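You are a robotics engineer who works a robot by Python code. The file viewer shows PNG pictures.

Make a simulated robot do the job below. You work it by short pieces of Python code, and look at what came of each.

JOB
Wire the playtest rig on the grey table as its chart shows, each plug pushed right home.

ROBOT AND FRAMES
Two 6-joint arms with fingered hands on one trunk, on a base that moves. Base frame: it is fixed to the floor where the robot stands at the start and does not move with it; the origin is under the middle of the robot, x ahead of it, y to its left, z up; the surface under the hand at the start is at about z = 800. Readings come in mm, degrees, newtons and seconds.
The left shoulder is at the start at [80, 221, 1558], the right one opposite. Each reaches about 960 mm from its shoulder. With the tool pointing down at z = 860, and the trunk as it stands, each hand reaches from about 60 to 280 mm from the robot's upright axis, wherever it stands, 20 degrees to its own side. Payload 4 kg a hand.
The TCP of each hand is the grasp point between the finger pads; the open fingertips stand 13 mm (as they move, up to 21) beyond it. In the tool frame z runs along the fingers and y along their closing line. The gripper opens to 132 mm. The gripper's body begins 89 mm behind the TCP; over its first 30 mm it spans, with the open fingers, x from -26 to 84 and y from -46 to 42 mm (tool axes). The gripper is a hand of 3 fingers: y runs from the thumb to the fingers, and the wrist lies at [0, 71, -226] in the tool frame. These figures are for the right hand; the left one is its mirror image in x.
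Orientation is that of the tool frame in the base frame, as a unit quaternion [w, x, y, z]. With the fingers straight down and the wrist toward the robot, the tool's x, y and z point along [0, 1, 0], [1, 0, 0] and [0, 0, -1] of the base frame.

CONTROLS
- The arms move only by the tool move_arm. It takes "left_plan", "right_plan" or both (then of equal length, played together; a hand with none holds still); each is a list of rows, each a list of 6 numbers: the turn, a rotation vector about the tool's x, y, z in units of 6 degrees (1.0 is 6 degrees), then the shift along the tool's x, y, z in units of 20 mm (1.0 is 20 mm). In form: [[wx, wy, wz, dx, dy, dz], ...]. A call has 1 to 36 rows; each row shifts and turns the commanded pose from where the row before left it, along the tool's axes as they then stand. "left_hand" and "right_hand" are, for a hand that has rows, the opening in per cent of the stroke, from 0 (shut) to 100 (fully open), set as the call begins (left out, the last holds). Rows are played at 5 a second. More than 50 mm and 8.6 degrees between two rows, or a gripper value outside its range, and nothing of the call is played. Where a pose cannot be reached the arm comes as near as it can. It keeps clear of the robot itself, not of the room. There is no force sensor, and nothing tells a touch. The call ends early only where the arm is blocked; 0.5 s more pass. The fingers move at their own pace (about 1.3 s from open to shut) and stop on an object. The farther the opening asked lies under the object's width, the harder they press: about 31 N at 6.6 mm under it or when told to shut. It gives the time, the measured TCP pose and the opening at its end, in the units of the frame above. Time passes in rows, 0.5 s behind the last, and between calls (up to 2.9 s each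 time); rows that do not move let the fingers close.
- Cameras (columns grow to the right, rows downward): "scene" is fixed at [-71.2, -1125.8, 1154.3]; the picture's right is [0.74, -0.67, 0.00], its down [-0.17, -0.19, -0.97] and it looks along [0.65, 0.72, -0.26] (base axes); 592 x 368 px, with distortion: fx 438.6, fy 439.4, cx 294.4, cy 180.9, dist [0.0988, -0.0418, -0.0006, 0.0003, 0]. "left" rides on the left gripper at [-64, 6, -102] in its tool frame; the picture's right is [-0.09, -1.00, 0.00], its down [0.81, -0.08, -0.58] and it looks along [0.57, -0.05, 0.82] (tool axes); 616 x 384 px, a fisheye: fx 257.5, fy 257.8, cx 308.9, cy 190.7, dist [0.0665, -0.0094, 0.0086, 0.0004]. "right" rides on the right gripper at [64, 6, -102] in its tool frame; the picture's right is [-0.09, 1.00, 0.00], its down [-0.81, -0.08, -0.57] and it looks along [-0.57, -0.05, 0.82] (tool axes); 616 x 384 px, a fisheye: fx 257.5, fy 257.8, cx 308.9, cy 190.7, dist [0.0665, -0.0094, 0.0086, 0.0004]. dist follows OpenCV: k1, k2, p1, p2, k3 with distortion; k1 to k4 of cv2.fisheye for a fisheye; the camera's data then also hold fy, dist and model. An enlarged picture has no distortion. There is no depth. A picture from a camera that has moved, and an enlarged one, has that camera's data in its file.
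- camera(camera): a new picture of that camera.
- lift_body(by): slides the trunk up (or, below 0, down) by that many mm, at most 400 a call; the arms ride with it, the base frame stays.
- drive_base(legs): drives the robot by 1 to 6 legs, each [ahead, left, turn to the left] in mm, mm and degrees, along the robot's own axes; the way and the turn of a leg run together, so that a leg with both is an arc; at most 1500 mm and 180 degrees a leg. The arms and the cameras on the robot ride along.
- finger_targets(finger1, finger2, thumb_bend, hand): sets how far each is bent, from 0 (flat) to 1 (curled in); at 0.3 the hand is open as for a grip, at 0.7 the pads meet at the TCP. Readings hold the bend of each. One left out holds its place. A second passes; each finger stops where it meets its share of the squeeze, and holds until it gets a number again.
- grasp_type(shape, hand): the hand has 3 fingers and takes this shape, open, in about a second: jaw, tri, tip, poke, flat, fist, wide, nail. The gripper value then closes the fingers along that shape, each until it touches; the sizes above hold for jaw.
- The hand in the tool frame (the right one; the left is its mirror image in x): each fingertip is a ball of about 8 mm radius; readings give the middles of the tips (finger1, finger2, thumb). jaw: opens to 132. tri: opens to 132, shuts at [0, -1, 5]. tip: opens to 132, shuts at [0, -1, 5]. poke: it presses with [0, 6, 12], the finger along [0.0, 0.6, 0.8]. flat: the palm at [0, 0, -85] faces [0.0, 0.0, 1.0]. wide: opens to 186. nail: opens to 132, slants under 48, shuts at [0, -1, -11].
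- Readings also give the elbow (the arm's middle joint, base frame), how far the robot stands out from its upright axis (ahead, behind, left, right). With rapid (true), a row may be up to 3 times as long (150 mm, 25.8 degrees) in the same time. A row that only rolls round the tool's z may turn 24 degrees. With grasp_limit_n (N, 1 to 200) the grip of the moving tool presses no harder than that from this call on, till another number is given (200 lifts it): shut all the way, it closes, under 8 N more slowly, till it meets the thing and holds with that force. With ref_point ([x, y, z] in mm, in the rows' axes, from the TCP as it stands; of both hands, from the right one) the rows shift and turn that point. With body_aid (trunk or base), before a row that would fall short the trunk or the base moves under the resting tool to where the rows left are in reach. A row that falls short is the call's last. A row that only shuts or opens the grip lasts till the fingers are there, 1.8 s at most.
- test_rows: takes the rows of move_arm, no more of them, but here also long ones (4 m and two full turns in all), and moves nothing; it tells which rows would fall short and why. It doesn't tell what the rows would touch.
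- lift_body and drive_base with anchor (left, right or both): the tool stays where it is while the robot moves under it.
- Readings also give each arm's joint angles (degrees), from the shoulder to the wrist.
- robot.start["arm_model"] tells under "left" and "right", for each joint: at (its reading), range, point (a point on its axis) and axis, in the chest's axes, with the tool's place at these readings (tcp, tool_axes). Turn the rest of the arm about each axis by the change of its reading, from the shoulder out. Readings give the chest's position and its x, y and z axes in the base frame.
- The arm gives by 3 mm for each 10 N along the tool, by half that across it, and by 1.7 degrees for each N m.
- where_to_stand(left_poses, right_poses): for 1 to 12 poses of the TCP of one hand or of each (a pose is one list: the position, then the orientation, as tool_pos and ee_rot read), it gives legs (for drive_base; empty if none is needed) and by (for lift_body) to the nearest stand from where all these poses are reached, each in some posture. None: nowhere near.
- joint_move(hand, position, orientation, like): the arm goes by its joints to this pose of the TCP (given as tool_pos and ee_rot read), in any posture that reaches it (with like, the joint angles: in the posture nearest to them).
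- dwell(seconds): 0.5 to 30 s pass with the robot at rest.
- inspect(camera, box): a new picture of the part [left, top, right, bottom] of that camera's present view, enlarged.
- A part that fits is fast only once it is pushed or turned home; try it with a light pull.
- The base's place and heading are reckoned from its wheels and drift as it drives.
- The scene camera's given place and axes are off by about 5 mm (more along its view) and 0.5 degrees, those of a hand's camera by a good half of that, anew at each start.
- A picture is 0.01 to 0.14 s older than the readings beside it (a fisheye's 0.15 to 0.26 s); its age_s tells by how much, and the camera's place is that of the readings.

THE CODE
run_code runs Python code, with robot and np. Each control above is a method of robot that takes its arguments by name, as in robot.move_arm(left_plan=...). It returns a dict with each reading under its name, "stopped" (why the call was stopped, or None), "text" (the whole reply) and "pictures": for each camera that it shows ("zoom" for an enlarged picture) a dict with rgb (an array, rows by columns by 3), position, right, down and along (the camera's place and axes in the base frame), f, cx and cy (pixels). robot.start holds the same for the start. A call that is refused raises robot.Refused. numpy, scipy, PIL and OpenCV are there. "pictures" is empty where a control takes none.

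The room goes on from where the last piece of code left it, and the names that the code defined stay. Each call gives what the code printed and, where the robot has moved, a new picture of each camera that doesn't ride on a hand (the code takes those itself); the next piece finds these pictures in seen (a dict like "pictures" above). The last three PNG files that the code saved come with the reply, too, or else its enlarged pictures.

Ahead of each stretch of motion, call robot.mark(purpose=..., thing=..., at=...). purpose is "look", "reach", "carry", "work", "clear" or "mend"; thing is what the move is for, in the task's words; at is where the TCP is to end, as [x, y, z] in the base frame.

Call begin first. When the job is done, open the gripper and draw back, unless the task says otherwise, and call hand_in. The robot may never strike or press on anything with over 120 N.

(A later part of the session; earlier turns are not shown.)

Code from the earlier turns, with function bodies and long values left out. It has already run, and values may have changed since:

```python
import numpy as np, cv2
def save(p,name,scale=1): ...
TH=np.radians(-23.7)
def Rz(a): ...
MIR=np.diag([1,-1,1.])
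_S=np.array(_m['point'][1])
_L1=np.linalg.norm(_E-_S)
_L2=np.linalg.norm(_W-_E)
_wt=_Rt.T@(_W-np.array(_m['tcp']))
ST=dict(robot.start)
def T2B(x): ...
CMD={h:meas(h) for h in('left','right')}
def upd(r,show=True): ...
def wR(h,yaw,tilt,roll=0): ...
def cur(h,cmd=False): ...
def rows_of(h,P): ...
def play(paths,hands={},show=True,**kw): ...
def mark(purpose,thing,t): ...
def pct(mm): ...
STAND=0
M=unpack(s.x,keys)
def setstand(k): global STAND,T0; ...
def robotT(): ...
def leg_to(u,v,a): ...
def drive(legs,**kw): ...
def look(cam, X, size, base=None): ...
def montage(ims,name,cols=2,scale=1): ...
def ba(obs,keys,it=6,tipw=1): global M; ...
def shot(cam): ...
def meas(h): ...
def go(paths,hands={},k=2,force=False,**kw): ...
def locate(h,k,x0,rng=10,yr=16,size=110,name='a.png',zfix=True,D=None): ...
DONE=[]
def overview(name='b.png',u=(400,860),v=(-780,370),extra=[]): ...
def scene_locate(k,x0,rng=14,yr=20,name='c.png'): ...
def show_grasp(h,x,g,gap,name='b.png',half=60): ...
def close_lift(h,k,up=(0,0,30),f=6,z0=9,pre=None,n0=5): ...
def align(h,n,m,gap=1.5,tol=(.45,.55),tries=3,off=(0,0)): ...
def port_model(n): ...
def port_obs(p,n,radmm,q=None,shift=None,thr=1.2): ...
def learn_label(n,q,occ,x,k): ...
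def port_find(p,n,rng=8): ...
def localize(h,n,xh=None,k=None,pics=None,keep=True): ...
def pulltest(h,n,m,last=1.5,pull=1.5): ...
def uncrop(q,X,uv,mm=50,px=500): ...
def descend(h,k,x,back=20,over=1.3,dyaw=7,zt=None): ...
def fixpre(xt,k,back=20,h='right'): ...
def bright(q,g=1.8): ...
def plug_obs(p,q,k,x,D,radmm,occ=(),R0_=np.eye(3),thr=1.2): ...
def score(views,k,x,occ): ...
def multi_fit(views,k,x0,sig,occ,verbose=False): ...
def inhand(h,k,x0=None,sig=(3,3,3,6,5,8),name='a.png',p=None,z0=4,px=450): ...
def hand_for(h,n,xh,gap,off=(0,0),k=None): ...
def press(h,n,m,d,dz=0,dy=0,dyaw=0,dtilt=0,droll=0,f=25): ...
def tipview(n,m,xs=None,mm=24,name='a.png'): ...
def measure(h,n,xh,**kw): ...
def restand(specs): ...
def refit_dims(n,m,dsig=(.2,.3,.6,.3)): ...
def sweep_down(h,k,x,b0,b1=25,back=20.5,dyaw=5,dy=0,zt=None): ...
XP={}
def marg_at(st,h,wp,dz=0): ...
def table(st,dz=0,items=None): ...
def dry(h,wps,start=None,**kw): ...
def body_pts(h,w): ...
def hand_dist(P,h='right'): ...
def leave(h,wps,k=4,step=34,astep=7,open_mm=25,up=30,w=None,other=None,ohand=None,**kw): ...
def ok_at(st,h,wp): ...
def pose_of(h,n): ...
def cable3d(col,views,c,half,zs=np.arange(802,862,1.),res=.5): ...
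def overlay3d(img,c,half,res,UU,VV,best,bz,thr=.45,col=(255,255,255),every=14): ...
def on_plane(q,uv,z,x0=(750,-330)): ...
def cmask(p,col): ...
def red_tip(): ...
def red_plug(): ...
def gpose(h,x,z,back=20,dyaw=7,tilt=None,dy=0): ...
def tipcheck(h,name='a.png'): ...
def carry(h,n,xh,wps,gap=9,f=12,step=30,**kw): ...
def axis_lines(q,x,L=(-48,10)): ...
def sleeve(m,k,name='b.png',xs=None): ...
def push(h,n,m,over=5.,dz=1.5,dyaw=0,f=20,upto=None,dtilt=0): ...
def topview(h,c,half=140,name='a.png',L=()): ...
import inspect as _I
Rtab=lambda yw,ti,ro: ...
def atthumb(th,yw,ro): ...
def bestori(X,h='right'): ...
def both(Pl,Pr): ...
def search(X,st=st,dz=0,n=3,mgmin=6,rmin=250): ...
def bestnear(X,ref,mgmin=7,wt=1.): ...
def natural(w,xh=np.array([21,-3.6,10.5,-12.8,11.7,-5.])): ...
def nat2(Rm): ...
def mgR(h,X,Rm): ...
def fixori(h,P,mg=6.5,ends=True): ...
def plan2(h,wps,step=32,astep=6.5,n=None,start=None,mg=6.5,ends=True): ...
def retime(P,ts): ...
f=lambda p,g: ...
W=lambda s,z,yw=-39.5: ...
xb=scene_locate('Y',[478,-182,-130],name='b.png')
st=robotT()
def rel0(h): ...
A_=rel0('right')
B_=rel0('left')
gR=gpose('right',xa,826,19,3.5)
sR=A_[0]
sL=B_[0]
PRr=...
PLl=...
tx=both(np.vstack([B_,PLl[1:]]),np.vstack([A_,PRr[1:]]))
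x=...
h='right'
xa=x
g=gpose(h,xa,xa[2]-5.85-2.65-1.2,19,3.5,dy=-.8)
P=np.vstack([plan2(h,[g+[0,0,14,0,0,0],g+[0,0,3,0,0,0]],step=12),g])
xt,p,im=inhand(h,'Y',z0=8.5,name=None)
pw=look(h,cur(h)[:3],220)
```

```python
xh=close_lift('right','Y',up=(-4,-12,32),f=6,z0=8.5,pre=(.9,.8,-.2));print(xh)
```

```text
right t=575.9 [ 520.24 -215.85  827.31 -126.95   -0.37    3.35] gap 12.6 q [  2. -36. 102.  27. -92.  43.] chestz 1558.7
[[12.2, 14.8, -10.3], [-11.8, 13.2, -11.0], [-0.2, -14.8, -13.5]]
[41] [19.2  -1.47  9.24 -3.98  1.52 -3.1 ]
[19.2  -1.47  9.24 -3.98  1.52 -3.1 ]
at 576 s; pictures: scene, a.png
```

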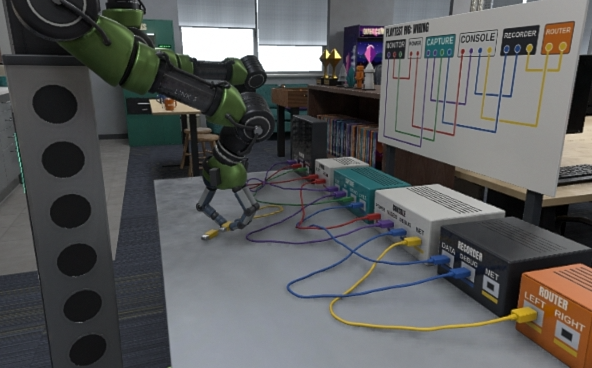

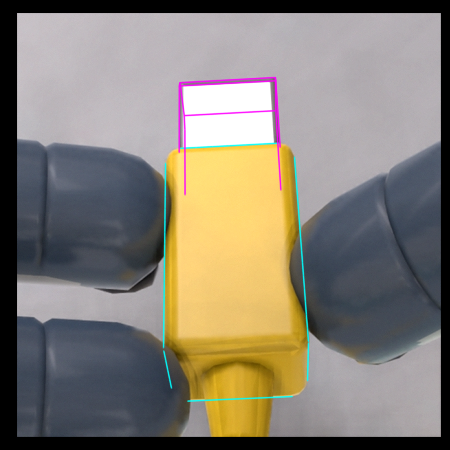

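```python
P=plan2(h,[[528,-320,855,-112,0,3],[562,-465,868,-88,3,3],[640,-625,872,-70,6,3],[722,-752,872,-58,8,3]],step=30)
mark('carry','yellow plug',P[-1])
go({h:P},{h:0},grasp_limit_n=8,k=3)
ps=overview('c.png',u=(390,860),v=(-780,100))
```

```text
right 21 rows; margins [23, 19, 12, 8, 7, 8, 7, 8, 9, 11, 14, 16, 18, 20, 22, 25, 28, 31, 34, 38, 36, 33]
NOT MOVED: right hand would fall short: row 2, 3, 4, 5, 6, 7, 8, 9, 10, 11, 12, 13, 14, 15, 16, 17, 18, 19, 20, 21 (row 2: the arm would meet the robot's body; short by 18.0 mm and 2.0 degrees; another posture of the arm reaches the last pose; with body_aid the robot looks for a place from which the rows are in reach)
right fingertips at the last pose, as now bent (base frame): [[373.0, -967.0, 883.0], [375.0, -991.0, 886.0], [346.0, -983.0, 885.0]]
Traceback (most recent call last):
  File "code290", line 3, in <module>
    go({h:P},{h:0},grasp_limit_n=8,k=3)
    ~~^^^^^^^^^^^^^^^^^^^^^^^^^^^^^^^^^
  File "code41", line 5, in go
    if 'short' in tx and not force: print('NOT MOVED:',tx);raise SystemExit
                                                           ^^^^^^^^^^^^^^^^
SystemExit
at 576 s; pictures: scene
```

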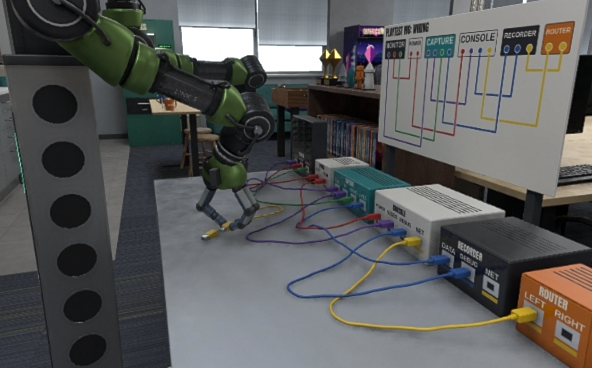

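```python
def elbow(st,wp,dz=0,h='right'):
    u,v,a=st;c=T2B(np.array([u,v,0.]));c[2]=1558+dz;C=Rz(a+np.degrees(TH))
    X=T2B(wp[:3]);Rm=wR(h,*wp[3:]);pos=C.T@(X+[0,0,4]-c);Rm=C.T@Rm
    if h=='left': pos=MIR@pos;Rm=MIR@Rm@np.diag([-1,1,1.])
    w=pos+Rm@_wt-_S;r=np.hypot(w[0],w[1]);d=np.linalg.norm(w)
    if d>_L1+_L2-.5: return None,w+_S
    a1=np.arctan2(w[2],r)-np.arccos((_L1**2+d*d-_L2**2)/(2*_L1*d))
    return _S+np.r_[w[:2]/r*_L1*np.cos(a1),_L1*np.sin(a1)],w+_S
print(_S,_L1,_L2)
for p in P[:12]: print(p.round(0),[a.round(0) for a in elbow(st,p)])
for alt in ([[570,-300,860,-112,0,3]],[[590,-330,860,-108,0,3],[620,-470,868,-88,3,3]],[[610,-320,860,-108,0,3],[650,-470,868,-85,3,3],[700,-620,868,-70,3,3]]):
    Q=plan2(h,alt,step=30);print(robot.test_rows(right_plan=rows_of(h,Q))['text'][:160]);print([elbow(st,p)[0].round(0) for p in Q[::2]])
```

```text
[  74.5 -220.2    0.5] 376.8911779280592 344.10151118528967
[ 520. -216.  827. -127.   -0.    3.] [array([-111., -217., -327.]), array([ 188., -222., -497.])]
[ 521. -231.  833. -125.   -0.    3.] [array([-112., -193., -326.]), array([ 186., -236., -492.])]
[ 522. -260.  842. -121.   -0.    3.] [array([-102., -153., -326.]), array([ 184., -261., -483.])]
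[ 525. -289.  849. -117.   -0.    4.] [array([ -84., -123., -328.]), array([ 182., -286., -475.])]
[ 528. -318.  855. -112.   -0.    4.] [array([ -61., -105., -332.]), array([ 179., -310., -469.])]
[ 532. -347.  859. -107.    0.    6.] [array([ -40.,  -95., -336.]), array([ 175., -331., -464.])]
[ 538. -377.  862. -102.    1.    4.] [array([ -18., -102., -345.]), array([ 181., -357., -462.])]
[ 545. -405.  864.  -97.    2.    4.] [array([  -1., -112., -353.]), array([ 186., -381., -460.])]
[ 553. -434.  866.  -93.    2.    3.] [array([  15., -125., -359.]), array([ 190., -404., -459.])]
[ 561. -463.  868.  -88.    3.    3.] [array([  28., -140., -365.]), array([ 194., -427., -457.])]
[ 571. -491.  869.  -85.    4.    3.] [array([  41., -157., -370.]), array([ 197., -451., -456.])]
[ 583. -518.  870.  -81.    4.    3.] [array([  53., -176., -373.]), array([ 202., -475., -456.])]
right 5 rows; margins [23, 19, 12, 8, 7, 2]
right hand would fall short: row 2, 3, 4, 5 (row 2: the arm would meet the robot's body; short by 4.0 mm and 1.0 degrees; no clear posture reaches the last pose
[array([-111., -217., -327.]), array([ -95., -173., -333.]), array([ -72., -147., -339.])]
right 11 rows; margins [23, 19, 12, 9, 7, 7, 8, 7, 7, 7, 7, 7]
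right hand would fall short: row 3, 4, 5, 6, 7, 8, 9, 10, 11 (row 3: the arm would meet the robot's body; short by 29.0 mm and 4.0 degrees; another posture of t
[array([-111., -217., -327.]), array([ -91., -175., -335.]), array([ -62., -148., -343.]), array([ -33., -134., -351.]), array([   7., -149., -363.]), array([  38., -174., -372.])]
right 17 rows; margins [23, 19, 13, 9, 7, 7, 7, 8, 7, 7, 7, 8, 10, 12, 15, 18, 20, 21]
right hand would fall short: row 3, 4, 5, 6, 7, 8, 9, 10, 11, 12, 13, 14, 15, 16, 17 (row 3: the arm would meet the robot's body; short by 11.0 mm and 1.0 degre
[array([-111., -217., -327.]), array([ -87., -183., -338.]), array([ -59., -163., -347.]), array([ -32., -151., -354.]), array([   1., -156., -364.]), array([  41., -184., -373.]), array([  74., -220., -376.]), array([ 100., -259., -373.]), array([ 120., -298., -365.])]
at 576 s; pictures: scene
```

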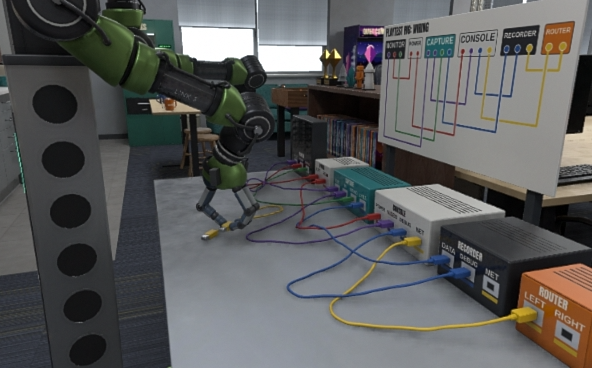

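```python
ANG=np.zeros(3)
T3=[hand_for('right',n,xh,g) for n in ('Rec3','Rou2') for g in (-18,39)]
def good(st,wp,dz,h='right'):
    e,w=elbow(st,wp,dz,h)
    if e is None: return -50,0
    q,mg,r,d=marg_at(st,h,wp,dz)
    ec=-e[1]-178 if e[0]<120 else np.hypot(e[0],e[1])-215
    return min(mg-6,ec/4,(r-250)/5,(w[0]-120)/5),q[5]
res=[]
for u in (250,290,330):
  for v in range(-450,-79,37):
    for a in (-25,-15,-5,5,15,25):
      for dz in (20,-30,-80):
        s_=(u,v,a);m3=min(good(s_,w,dz)[0] for w in T3)
        if m3<0: continue
        for yb in ([505,-190,130],[520,-250,118],[535,-290,115],[555,-325,118],[520,-330,100],[520,-400,98]):
            gs=[good(s_,np.array([yb[0],yb[1],z,yb[2]+3.5,0,3.]),dz) for z in (798,826)]
            res.append((round(min(m3,gs[0][0],gs[1][0]),1),s_,dz,yb,round(gs[0][1])))
res.sort(key=lambda a:-a[0])
for r in res[:14]: print(r)
```

```text
(np.float64(10.8), (290, -117, -5), -80, [555, -325, 118], 131)
(np.float64(10.4), (250, -117, 5), -80, [535, -290, 115], 145)
(np.float64(9.8), (250, -154, 5), -80, [555, -325, 118], 141)
(np.float64(9.2), (330, -117, -15), -80, [555, -325, 118], 134)
(np.float64(9.2), (330, -117, -5), -30, [555, -325, 118], 122)
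(np.float64(9.2), (330, -117, -5), -80, [555, -325, 118], 127)
(np.float64(8.9), (290, -154, -5), -80, [555, -325, 118], 147)
(np.float64(8.9), (290, -154, 5), -30, [555, -325, 118], 137)
(np.float64(8.9), (290, -154, 5), -80, [555, -325, 118], 141)
(np.float64(8.8), (250, -191, 5), -30, [555, -325, 118], 155)
(np.float64(8.8), (250, -191, 15), -30, [555, -325, 118], 148)
(np.float64(8.7), (250, -191, 15), -80, [555, -325, 118], 152)
(np.float64(7.9), (290, -154, -15), -80, [555, -325, 118], 149)
(np.float64(7.9), (290, -154, -15), -80, [520, -400, 98], 150)
at 576 s; pictures: none, as the robot has not moved
```

```python
res=[]
YB=[[550,-320,118],[535,-300,112],[565,-340,125],[540,-340,108]]
for u in (270,285,300,315,330):
  for v in range(-240,-99,20):
    for a in (-10,-5,0,5,10,15):
      for dz in (0,-40):
        s_=(u,v,a);m3=min(good(s_,w,dz)[0] for w in T3)
        if m3<0: continue
        gs=[good(s_,np.array([yb[0],yb[1],z,yb[2]+3.5,0,3.]),dz) for yb in YB for z in (798,826)]
        if min(g[1] for g in gs)<0: continue
        res.append((round(min([m3]+[g[0] for g in gs]),1),s_,dz,round(m3,1),[round(g[0]) for g in gs[::2]],[round(g[1]) for g in gs[::2]]))
res.sort(key=lambda a:-a[0])
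for dz in (0,-40):
    for r in [r for r in res if r[2]==dz][:6]: print(r)
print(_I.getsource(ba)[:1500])
```

```text
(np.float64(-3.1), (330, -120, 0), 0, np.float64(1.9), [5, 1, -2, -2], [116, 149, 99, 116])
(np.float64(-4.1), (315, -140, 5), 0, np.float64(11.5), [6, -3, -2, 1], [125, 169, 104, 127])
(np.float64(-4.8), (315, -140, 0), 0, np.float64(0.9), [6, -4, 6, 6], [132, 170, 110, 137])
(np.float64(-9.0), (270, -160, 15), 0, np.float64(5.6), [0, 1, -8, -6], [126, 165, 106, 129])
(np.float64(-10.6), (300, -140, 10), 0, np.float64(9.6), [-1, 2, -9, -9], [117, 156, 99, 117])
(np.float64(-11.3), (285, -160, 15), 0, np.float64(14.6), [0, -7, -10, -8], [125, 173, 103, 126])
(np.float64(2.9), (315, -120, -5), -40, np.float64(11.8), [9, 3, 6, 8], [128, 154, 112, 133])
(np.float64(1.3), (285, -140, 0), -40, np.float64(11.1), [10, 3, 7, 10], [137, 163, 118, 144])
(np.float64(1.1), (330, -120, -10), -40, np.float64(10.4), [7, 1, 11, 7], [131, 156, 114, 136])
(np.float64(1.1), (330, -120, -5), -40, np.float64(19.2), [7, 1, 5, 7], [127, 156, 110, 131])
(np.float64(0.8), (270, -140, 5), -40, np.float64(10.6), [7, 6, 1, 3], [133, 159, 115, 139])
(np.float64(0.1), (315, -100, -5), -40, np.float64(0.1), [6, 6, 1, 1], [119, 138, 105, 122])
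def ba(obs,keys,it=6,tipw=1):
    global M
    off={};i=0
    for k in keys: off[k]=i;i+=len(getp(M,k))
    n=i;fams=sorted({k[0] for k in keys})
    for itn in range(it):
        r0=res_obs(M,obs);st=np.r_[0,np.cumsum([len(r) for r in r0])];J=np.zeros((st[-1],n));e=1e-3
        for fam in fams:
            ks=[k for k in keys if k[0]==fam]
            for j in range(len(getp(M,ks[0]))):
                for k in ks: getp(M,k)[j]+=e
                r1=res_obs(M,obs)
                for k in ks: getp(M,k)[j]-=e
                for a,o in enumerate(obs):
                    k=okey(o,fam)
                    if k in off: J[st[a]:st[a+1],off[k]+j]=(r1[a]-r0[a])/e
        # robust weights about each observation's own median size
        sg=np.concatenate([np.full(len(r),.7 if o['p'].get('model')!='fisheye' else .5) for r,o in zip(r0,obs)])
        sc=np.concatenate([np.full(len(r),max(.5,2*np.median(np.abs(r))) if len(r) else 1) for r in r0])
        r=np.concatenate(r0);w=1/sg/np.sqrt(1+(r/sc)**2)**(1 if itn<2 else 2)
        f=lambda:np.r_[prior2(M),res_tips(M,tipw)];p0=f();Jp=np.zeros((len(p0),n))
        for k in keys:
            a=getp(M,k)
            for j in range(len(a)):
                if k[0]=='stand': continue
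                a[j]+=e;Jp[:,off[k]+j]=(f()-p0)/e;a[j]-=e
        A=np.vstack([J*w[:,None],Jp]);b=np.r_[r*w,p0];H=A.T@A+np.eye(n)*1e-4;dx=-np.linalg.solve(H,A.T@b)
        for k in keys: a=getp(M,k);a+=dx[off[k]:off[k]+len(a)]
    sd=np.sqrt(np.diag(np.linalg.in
at 576 s; pictures: none, as the robot has not moved
```

```python
mark('carry','yellow plug',np.array([722,-752,872.]))
leg=leg_to(300,-130,-2);print(leg)
r=drive([leg],anchor='right');print(r['text'][:300])
upd(robot.dwell(seconds=.5))
p=shot('left');save(bright(p,1.3),'a.png',2)
new=restand([('left',['Mon1','Mon2','Mon3','Pow1','Pow2','Cap1','Cap2'])]);print([(o['n'] if 'n' in o else '',len(o['X'])) for o in new])
```

```text
[-35.3469590427975, -46.82797047037175, -15.779465780449577]
robot [ 297.96 -129.18   -2.52]
left t=578.9 [731.9  161.37 902.08   8.93   3.07   0.03] gap 26.3 q [  2.  -6.  93. -40. -92. -80.] chestz 1558.0
right t=578.9 [ 520.93 -216.5   826.63 -127.08   -0.35    3.21] gap 12.6 q [-29. -21.  94.  33. -90.  59.] chestz 1558.0
time_s: 578.9
left_tool_pos: [734.3, -149.6, 903.3]
left_ee_rot: [0.003, 0.991, -0.128, 0.025]
left_finger_gap: 26.3
left_shape: nail
left_bend: [0.67, 0.68, 0.48]
left_fingertips: [[-12.1, 20.5, -10.6], [12.3, 21.0, -11.1], [-0.4, -21.9, -12.7]]
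left_joint angles: [2.3, -5.7, 0.0, 93.3, -39.9, -91.
Mon1 left [-1.4  0.8] 55 | Mon2 left [-1.2  1.2] 60 | Mon3 left [-0.8  1.2] 97 | Pow1 left [ 7.2 -5.4] 5 | Pow2 left [8.2 4.2] 15 | Cap1 left [2.  1.4] 67 | Cap2 left [2.  1.8] 70 | [('Mon1', 55), ('Mon2', 60), ('Mon3', 97), ('Cap1', 67), ('Cap2', 70)]
at 579 s; pictures: scene, a.png
```

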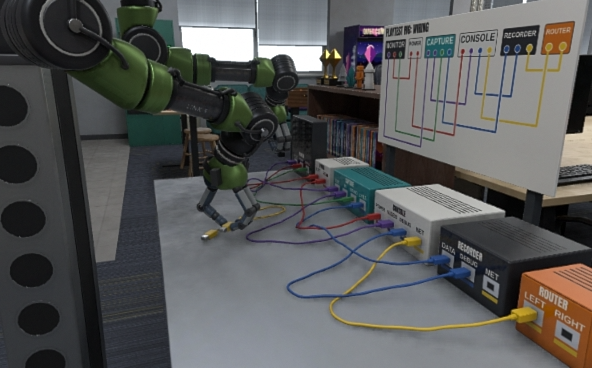

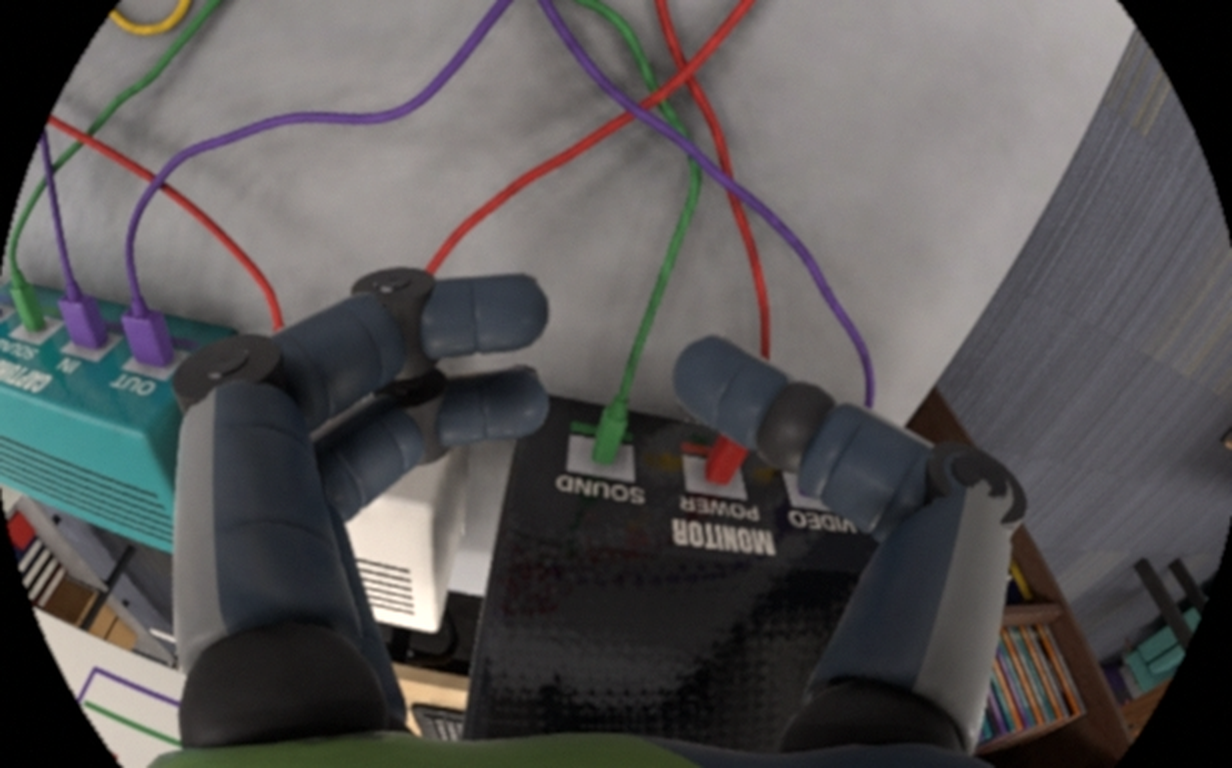

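```python
print(M['stand'][STAND]);ba(new,[('stand',STAND)]+[('pn',k) for k in {o['p']['pid'] for o in new}]);setstand(STAND);print(M['stand'][STAND])
for hh in ('left','right'): CMD[hh]=meas(hh)
st=robotT();print(st,cur('right'))
PRr=plan2('right',[[530,-320,855,-112,0,3],[566,-465,868,-88,3,3],[640,-625,872,-70,6,3],[722,-752,872,-58,8,3]],step=30)
PLl=plan2('left',[[680,185,945,12,12,0],[625,215,1000,15,25,0]],step=20,ends=False)
tx=both(PLl,PRr);print(tx)
if 'short' not in tx:
    mark('carry','yellow plug',PRr[-1])
    go({'right':PRr,'left':PLl},{'right':0},grasp_limit_n=8,k=3)
    ps=overview('c.png',u=(390,860),v=(-780,100))
```

```text
[ -0.9   -5.11 -23.58]
[ -0.82  -8.26 -23.42]
[ 296.26 -127.17   -2.68] [ 518.92 -215.3   826.68 -127.26   -0.4     3.2 ]
right 21 rows; margins [24, 20, 14, 10, 8, 7, 7, 7, 7, 7, 7, 7, 8, 10, 12, 16, 19, 22, 26, 30, 33, 30]
left 10 rows; margins [23, 23, 24, 25, 26, 27, 29, 27, 24, 21, 20]
every row is in reach
left 
right t=584.9 [ 722.98 -750.52  873.32  -58.21    7.93    3.08] gap 10.8 q [ 39.  26.  47. -38. -80. -61.] chestz 1558.5
left t=584.9 [623.29 213.81 998.5   15.09  24.71   0.17] gap 26.3 q [ 13. -34. 127. -43. -76. -72.] chestz 1558.5
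at 585 s; pictures: scene, c.png
```

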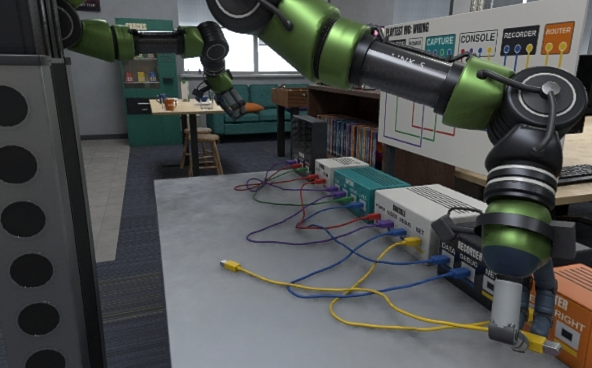

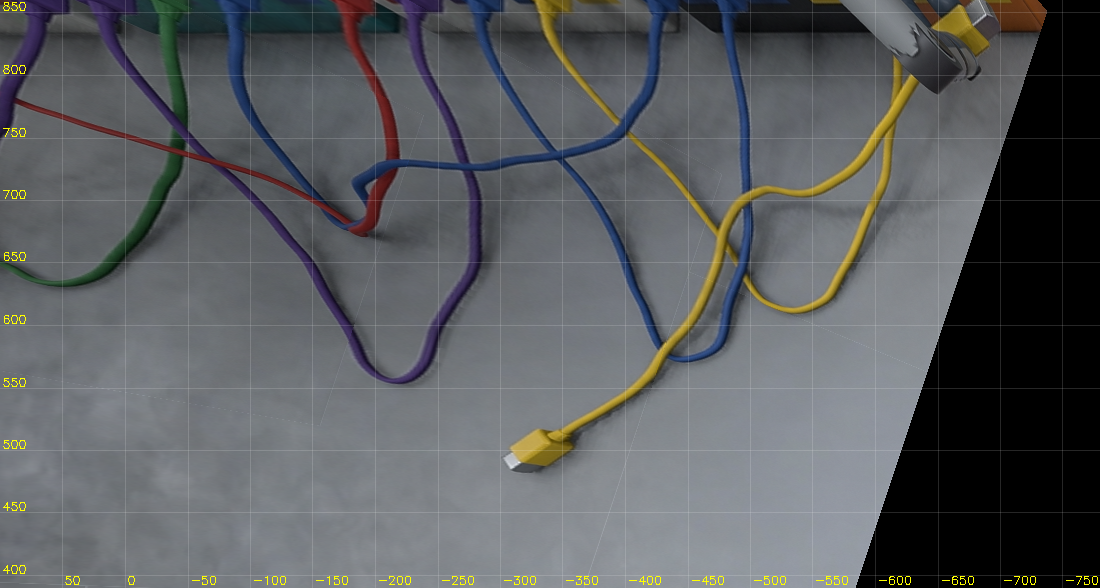

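```python
xb=scene_locate('Y',[493,-328,118],name='b.png');print(xb)
xh,_,_=inhand('right','Y',xh,name='a.png',z0=xh[2]);print(xh,ST['right_fingertips'])
GROLL=3.2
for adv in (0,30,60,90):
    x=xb.copy();x[:2]+=adv*np.array([.47,-.88])
    print(adv,x[:2].round(0),[(dz,[tuple(np.round(good(st,gpose('right',x,z,19,3.5),dz))) for z in (798,826)]) for dz in (0,-40,-80)])
print([(dz,[round(good(st,w,dz)[0]) for w in T3]) for dz in (0,-20,-40,-80)])
```

```text
Y x [ 493.33 -329.9   806.33  124.78    0.07    2.18] sd [0.13 0.64 0.29 0.54 0.32 0.52]  [] [] [(58, 0.26)]
[ 493.33 -329.9   806.33  124.78    0.07    2.18]
[32] [19.51 -1.78  7.97 -5.96 -0.45 -4.23]
[19.51 -1.78  7.97 -5.96 -0.45 -4.23] [[11.8, 13.1, -11.6], [-12.2, 13.0, -10.3], [-0.1, -13.9, -12.7]]
0 [ 493. -330.] [(0, [(np.float64(-1.0), np.float64(99.0)), (np.float64(-2.0), np.float64(102.0))]), (-40, [(np.float64(-2.0), np.float64(104.0)), (np.float64(-3.0), np.float64(107.0))]), (-80, [(np.float64(-3.0), np.float64(108.0)), (np.float64(-4.0), np.float64(111.0))])]
30 [ 507. -356.] [(0, [(np.float64(-6.0), np.float64(92.0)), (np.float64(-8.0), np.float64(95.0))]), (-40, [(np.float64(-8.0), np.float64(97.0)), (np.float64(-9.0), np.float64(100.0))]), (-80, [(np.float64(-9.0), np.float64(101.0)), (np.float64(-10.0), np.float64(104.0))])]
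60 [ 522. -383.] [(0, [(np.float64(-8.0), np.float64(88.0)), (np.float64(-9.0), np.float64(92.0))]), (-40, [(np.float64(-10.0), np.float64(93.0)), (np.float64(-11.0), np.float64(96.0))]), (-80, [(np.float64(-12.0), np.float64(97.0)), (np.float64(-13.0), np.float64(100.0))])]
90 [ 536. -409.] [(0, [(np.float64(-7.0), np.float64(86.0)), (np.float64(-9.0), np.float64(89.0))]), (-40, [(np.float64(-9.0), np.float64(90.0)), (np.float64(-11.0), np.float64(93.0))]), (-80, [(np.float64(-11.0), np.float64(94.0)), (np.float64(-12.0), np.float64(97.0))])]
[(0, [20, 29, -50, 15]), (-20, [28, 27, -50, 24]), (-40, [35, 25, 7, 31]), (-80, [34, 24, 26, 42])]
at 585 s; pictures: b.png, a.png
```

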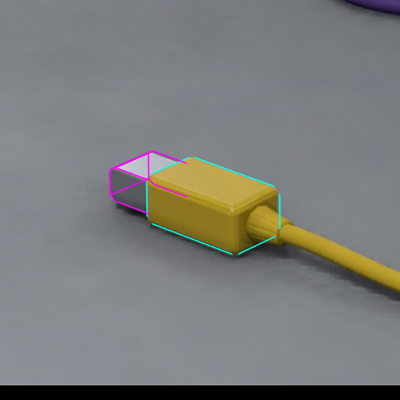

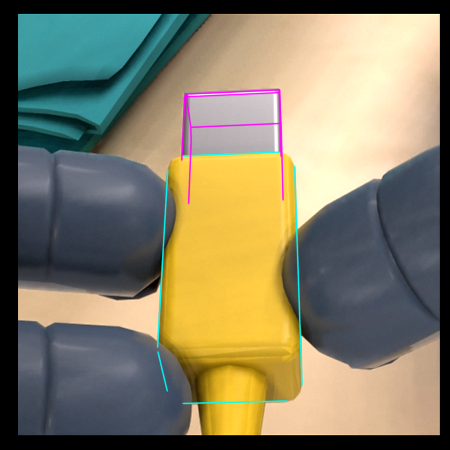

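```python
XP['Y2b']=xb;h='right';ANG=np.array([0,0,.3]);KEEP=False
print(hand_for(h,'Rec3',xh,-12).round(1))
m=carry(h,'Rec3',xh,[[728,-680,876,-32,5,3.5],[740,-615,858,-6,2,4]],gap=11,f=8,k=4)
print(m['rel'])
```

```text
[ 815.1 -590.1  832.     6.1    0.9    4.5]
right 13 rows; margins [32, 34, 35, 36, 38, 40, 41, 44, 46, 49, 52, 50, 44, 41]
right t=588.3 [ 790.7  -591.67  829.54    6.36    0.89    4.23] gap 10.9 q [  22.   16.   55.  -37.  -56. -104.] chestz 1558.5
[37] [19.21 -1.97  8.83 -6.59  0.08 -3.79]
loc [ 3.24  0.12  0.48  0.03 -0.09  0.15] sd [0.05 0.03 0.05] [('Rec2', 19, 0.07), ('Rec3', 56, 0.14), ('Con4', 18, 0.18), ('Rec2', 38, 0.21), ('Rec3', 49, 0.15), ('Rou2', 48, 0.07)]
label points 50
Y x [ 813.66 -591.99  838.7    -0.36    2.15   -0.34] sd [0.05 0.02 0.07 0.08 0.24 0.2 ]  [] [] [(38, 0.27), (28, 0.29)]
tip-port (hand cam only) [-9.46 -1.63 -0.9 ] [-0.2   0.82  0.42]  both [-9.   -1.65 -0.98] [-0.36  2.15 -0.34] FRONT GAP 20.99
in hand [19.68 -2.02  8.54 -6.69  1.67 -4.68] gap 10.9 hand [6.51 0.98 4.25]
[-9.   -1.65 -0.98]
at 588 s; pictures: scene, a.png
```

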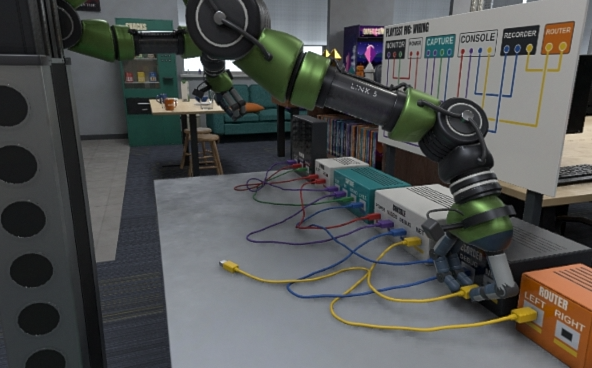

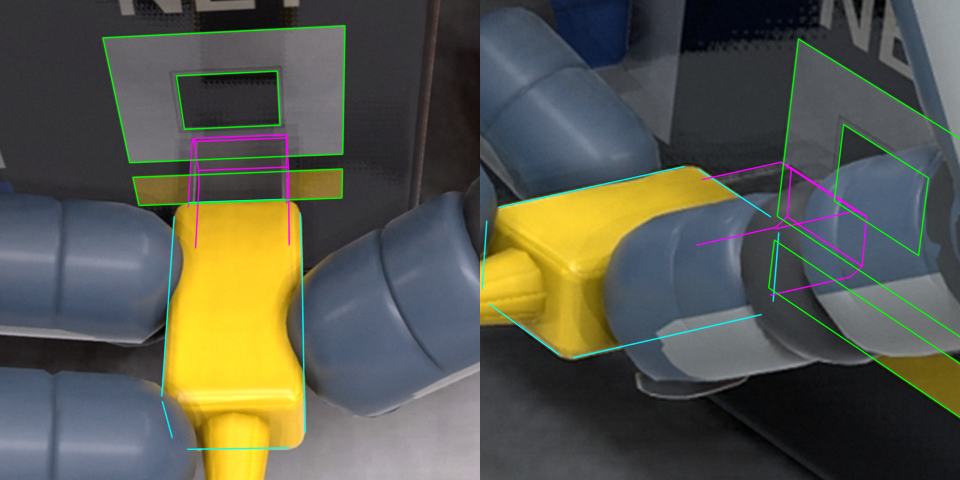

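```python
ANG=np.array([-.8,1.2,0.])
m,ok=align(h,'Rec3',m,tol=(.6,.7),tries=2);print(ok,m['rel']);tipview('Rec3',m,name='b.png',mm=30)
```

```text
right t=589.6 [ 799.23 -588.66  832.37    6.21   -0.07    4.73] gap 10.9 q [  22.   18.   53.  -36.  -57. -104.] chestz 1558.7
loc [ 1.68 -0.3   0.05  0.01 -0.18  0.23] sd [0.04 0.02 0.04] [('Rec2', 16, 0.13), ('Rec3', 89, 0.12), ('Con4', 17, 0.4), ('Rec2', 30, 0.28), ('Rec3', 80, 0.23), ('Rou2', 71, 0.08)]
Y x [ 820.68 -589.62  841.05   -0.79    1.21    0.62] sd [0.04 0.02 0.06 0.07 0.19 0.18]  [] [] [(40, 0.22), (36, 0.15)]
tip-port (hand cam only) [-2.15  0.62  1.2 ] [-0.72  0.65  0.92]  both [-1.97  0.61  1.17] [-0.79  1.21  0.62] FRONT GAP 13.96
in hand [19.57 -2.13  8.81 -7.12  1.69 -4.08] gap 10.9 hand [6.45 0.11 4.72]
right t=590.7 [ 799.27 -589.    832.19    6.21   -0.22    4.48] gap 10.9 q [  21.   18.   52.  -37.  -57. -103.] chestz 1558.7
loc [ 2.4  -0.61 -0.75 -0.1  -0.1   0.23] sd [0.04 0.02 0.04] [('Rec2', 15, 0.17), ('Rec3', 82, 0.09), ('Con4', 17, 0.22), ('Rec2', 29, 0.2), ('Rec3', 75, 0.15), ('Rou2', 71, 0.07)]
Y x [ 821.48 -590.26  840.06   -0.89    1.1     0.4 ] sd [0.04 0.02 0.06 0.08 0.19 0.19]  [] [] [(38, 0.25), (37, 0.18)]
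tip-port (hand cam only) [-1.24 -0.05  0.21] [-0.88  0.98  0.45]  both [-1.16 -0.05  0.16] [-0.89  1.1   0.4 ] FRONT GAP 13.16
in hand [19.58 -2.17  8.87 -7.23  1.79 -3.92] gap 10.9 hand [ 6.44 -0.14  4.37]
True [-1.16 -0.05  0.16]
at 591 s; pictures: scene, a.png, b.png
```

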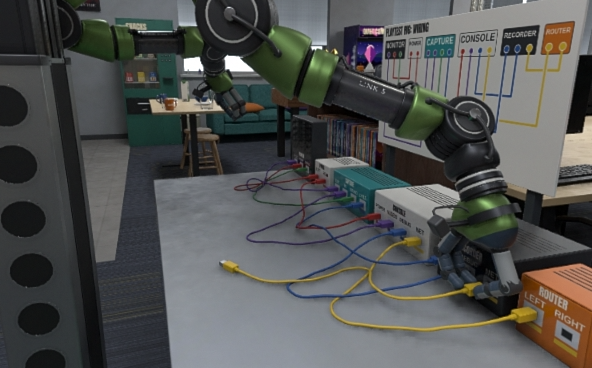

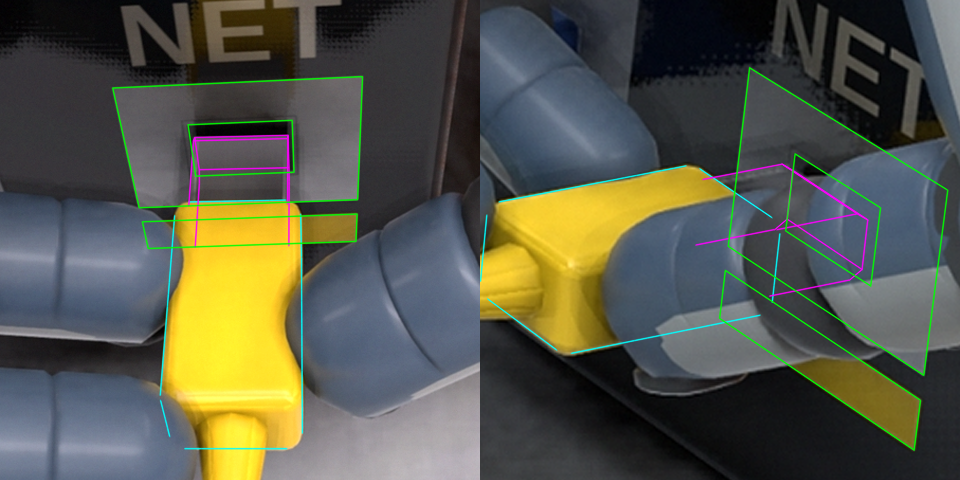

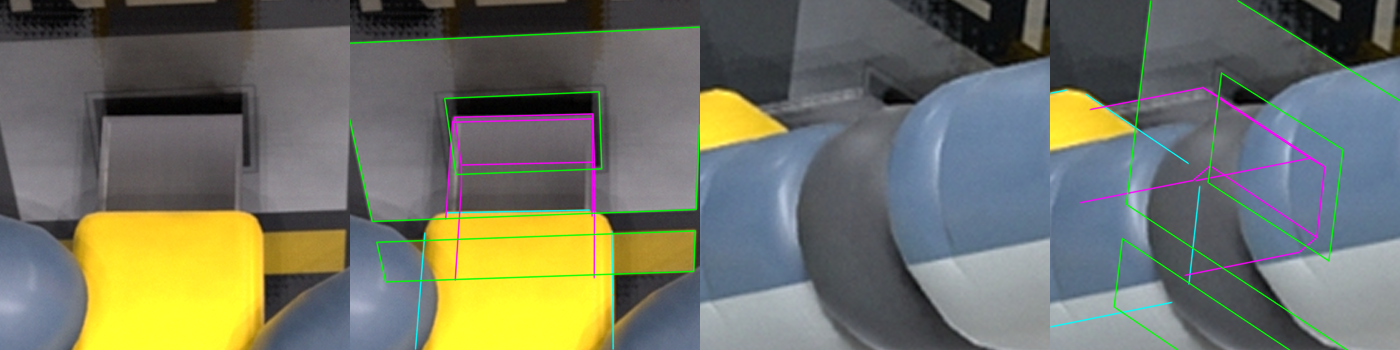

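```python
m=push(h,'Rec3',m,over=6.5,dz=1.4,dyaw=.5,dtilt=1.,f=15);tipview('Rec3',m,name='b.png',mm=30)
pz=look('scene',np.array([825,-610,855.]),130);save(bright(pz,1.3),'c.png',2)
```

```text
right t=593.0 [ 812.1  -587.67  831.8     6.61    0.67    4.44] gap 10.3 q [  21.   21.   48.  -38.  -55. -101.] chestz 1557.9
loc [ 2.31 -1.38 -0.57  0.04 -0.08  0.25] sd [0.09 0.02 0.09] [('Rec3', 67, 0.09), ('Rec2', 10, 0.23), ('Rec3', 57, 0.17), ('Rou2', 66, 0.08)]
Y x [ 834.1  -589.93  840.22   -3.79    0.71   -2.52] sd [0.04 0.02 0.06 0.08 0.19 0.22]  [] [] [(36, 0.14), (29, 0.2)]
tip-port (hand cam only) [11.33 -0.35  0.32] [-3.76  0.62 -2.48]  both [11.42 -0.36  0.24] [-3.79  0.71 -2.52] FRONT GAP 0.55
in hand [ 19.55  -2.5    8.97 -10.57   0.79  -7.05] gap 10.3 hand [6.87 0.76 4.47]
>>> gap with the plug on the port axis 0.50 [-3.82  0.83 -2.65]
deflection [-6.93  0.53 -1.46 -0.07 -0.1   0.1 ]
at 593 s; pictures: scene, a.png, b.png, c.png
```

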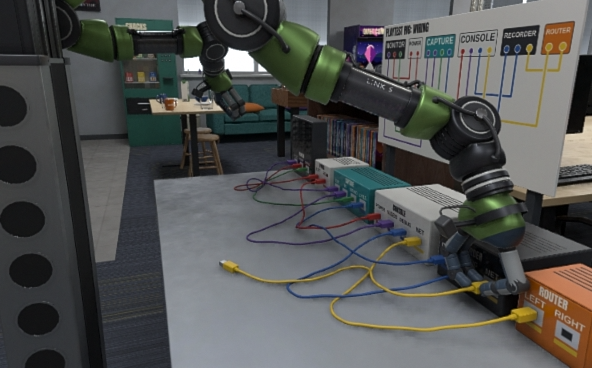

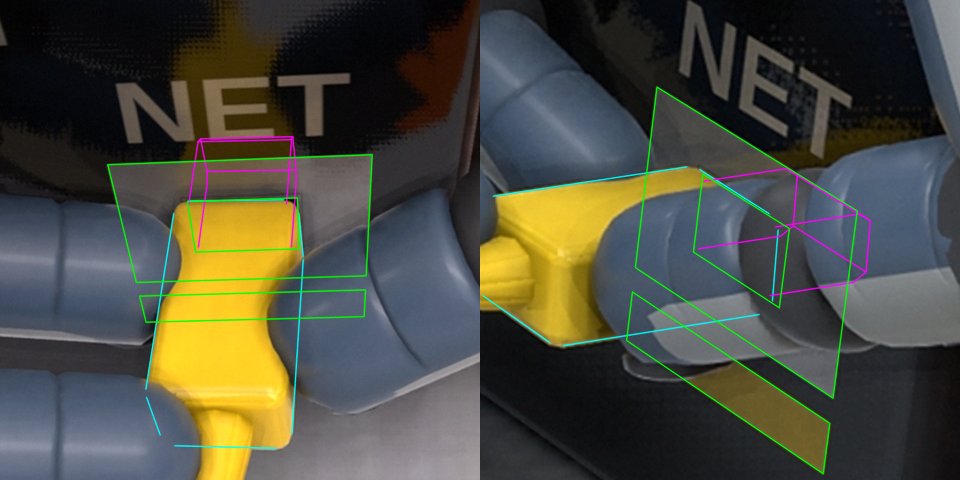

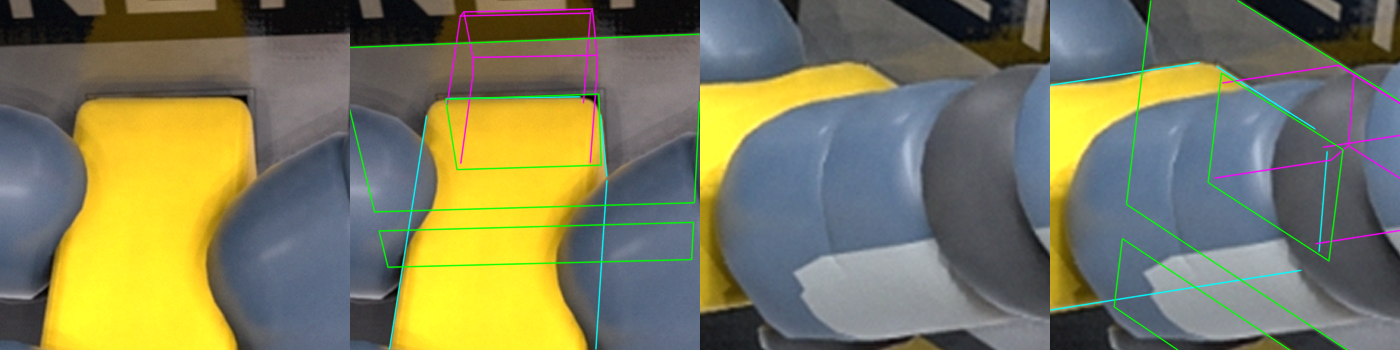

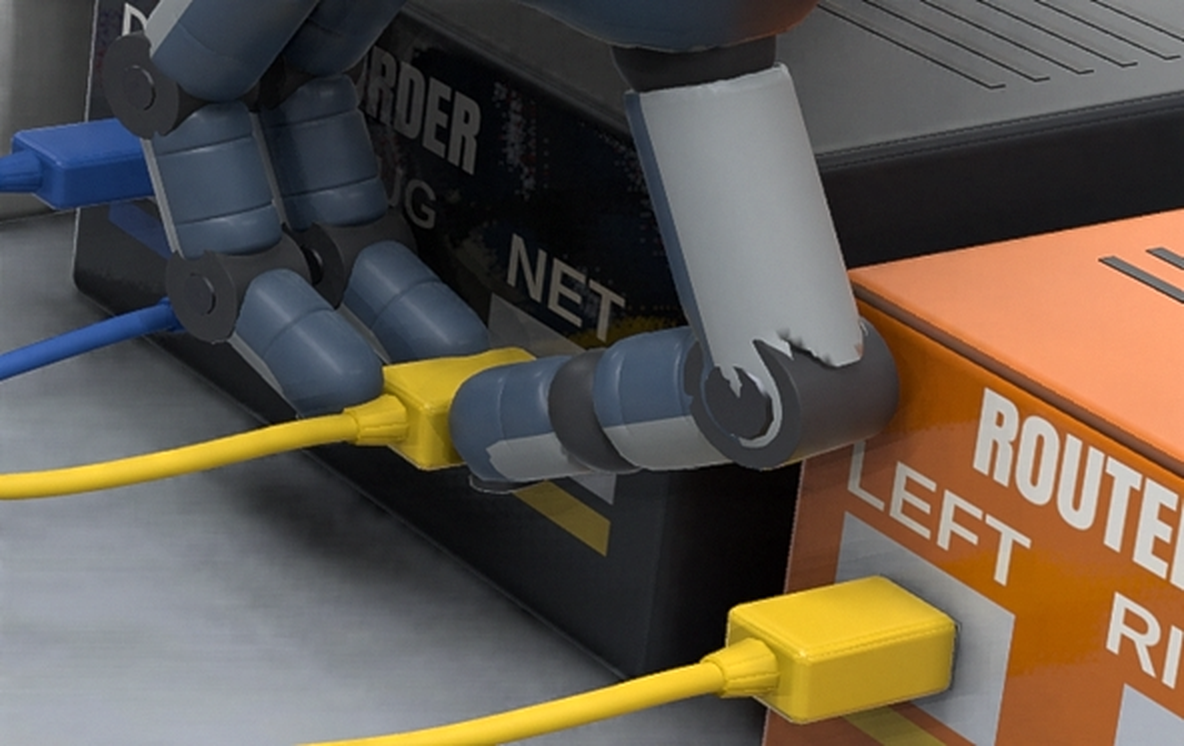

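```python
m=press(h,'Rec3',m,1.2,dy=-1.7,dz=.1,f=16);tipview('Rec3',m,name='b.png',mm=30)
```

```text
right t=594.1 [ 811.84 -589.72  831.37    6.68    0.65    4.34] gap 9.6 q [  21.   21.   48.  -38.  -55. -101.] chestz 1559.4
loc [ 2.79 -0.62 -0.42  0.09 -0.14  0.19] sd [0.06 0.02 0.06] [('Rec3', 63, 0.12), ('Con4', 11, 0.21), ('Rec2', 9, 0.27), ('Rec3', 60, 0.17), ('Rou2', 71, 0.08)]
Y x [ 834.37 -590.16  840.13   -2.34    1.25   -2.6 ] sd [0.05 0.02 0.07 0.08 0.21 0.23]  [] [] [(33, 0.21), (26, 0.21)]
tip-port (hand cam only) [11.53 -0.27  0.35] [-2.26  0.89 -2.33]  both [11.71 -0.28  0.26] [-2.34  1.25 -2.6 ] FRONT GAP 0.28
in hand [19.74 -1.46  9.05 -9.09  1.16 -7.08] gap 9.6 hand [6.88 0.81 4.41]
>>> gap with the plug on the port axis 0.33 [-2.32  1.15 -2.53]
deflection [-7.91  0.94 -1.85 -0.06 -0.05  0.04]
at 594 s; pictures: scene, a.png, b.png
```

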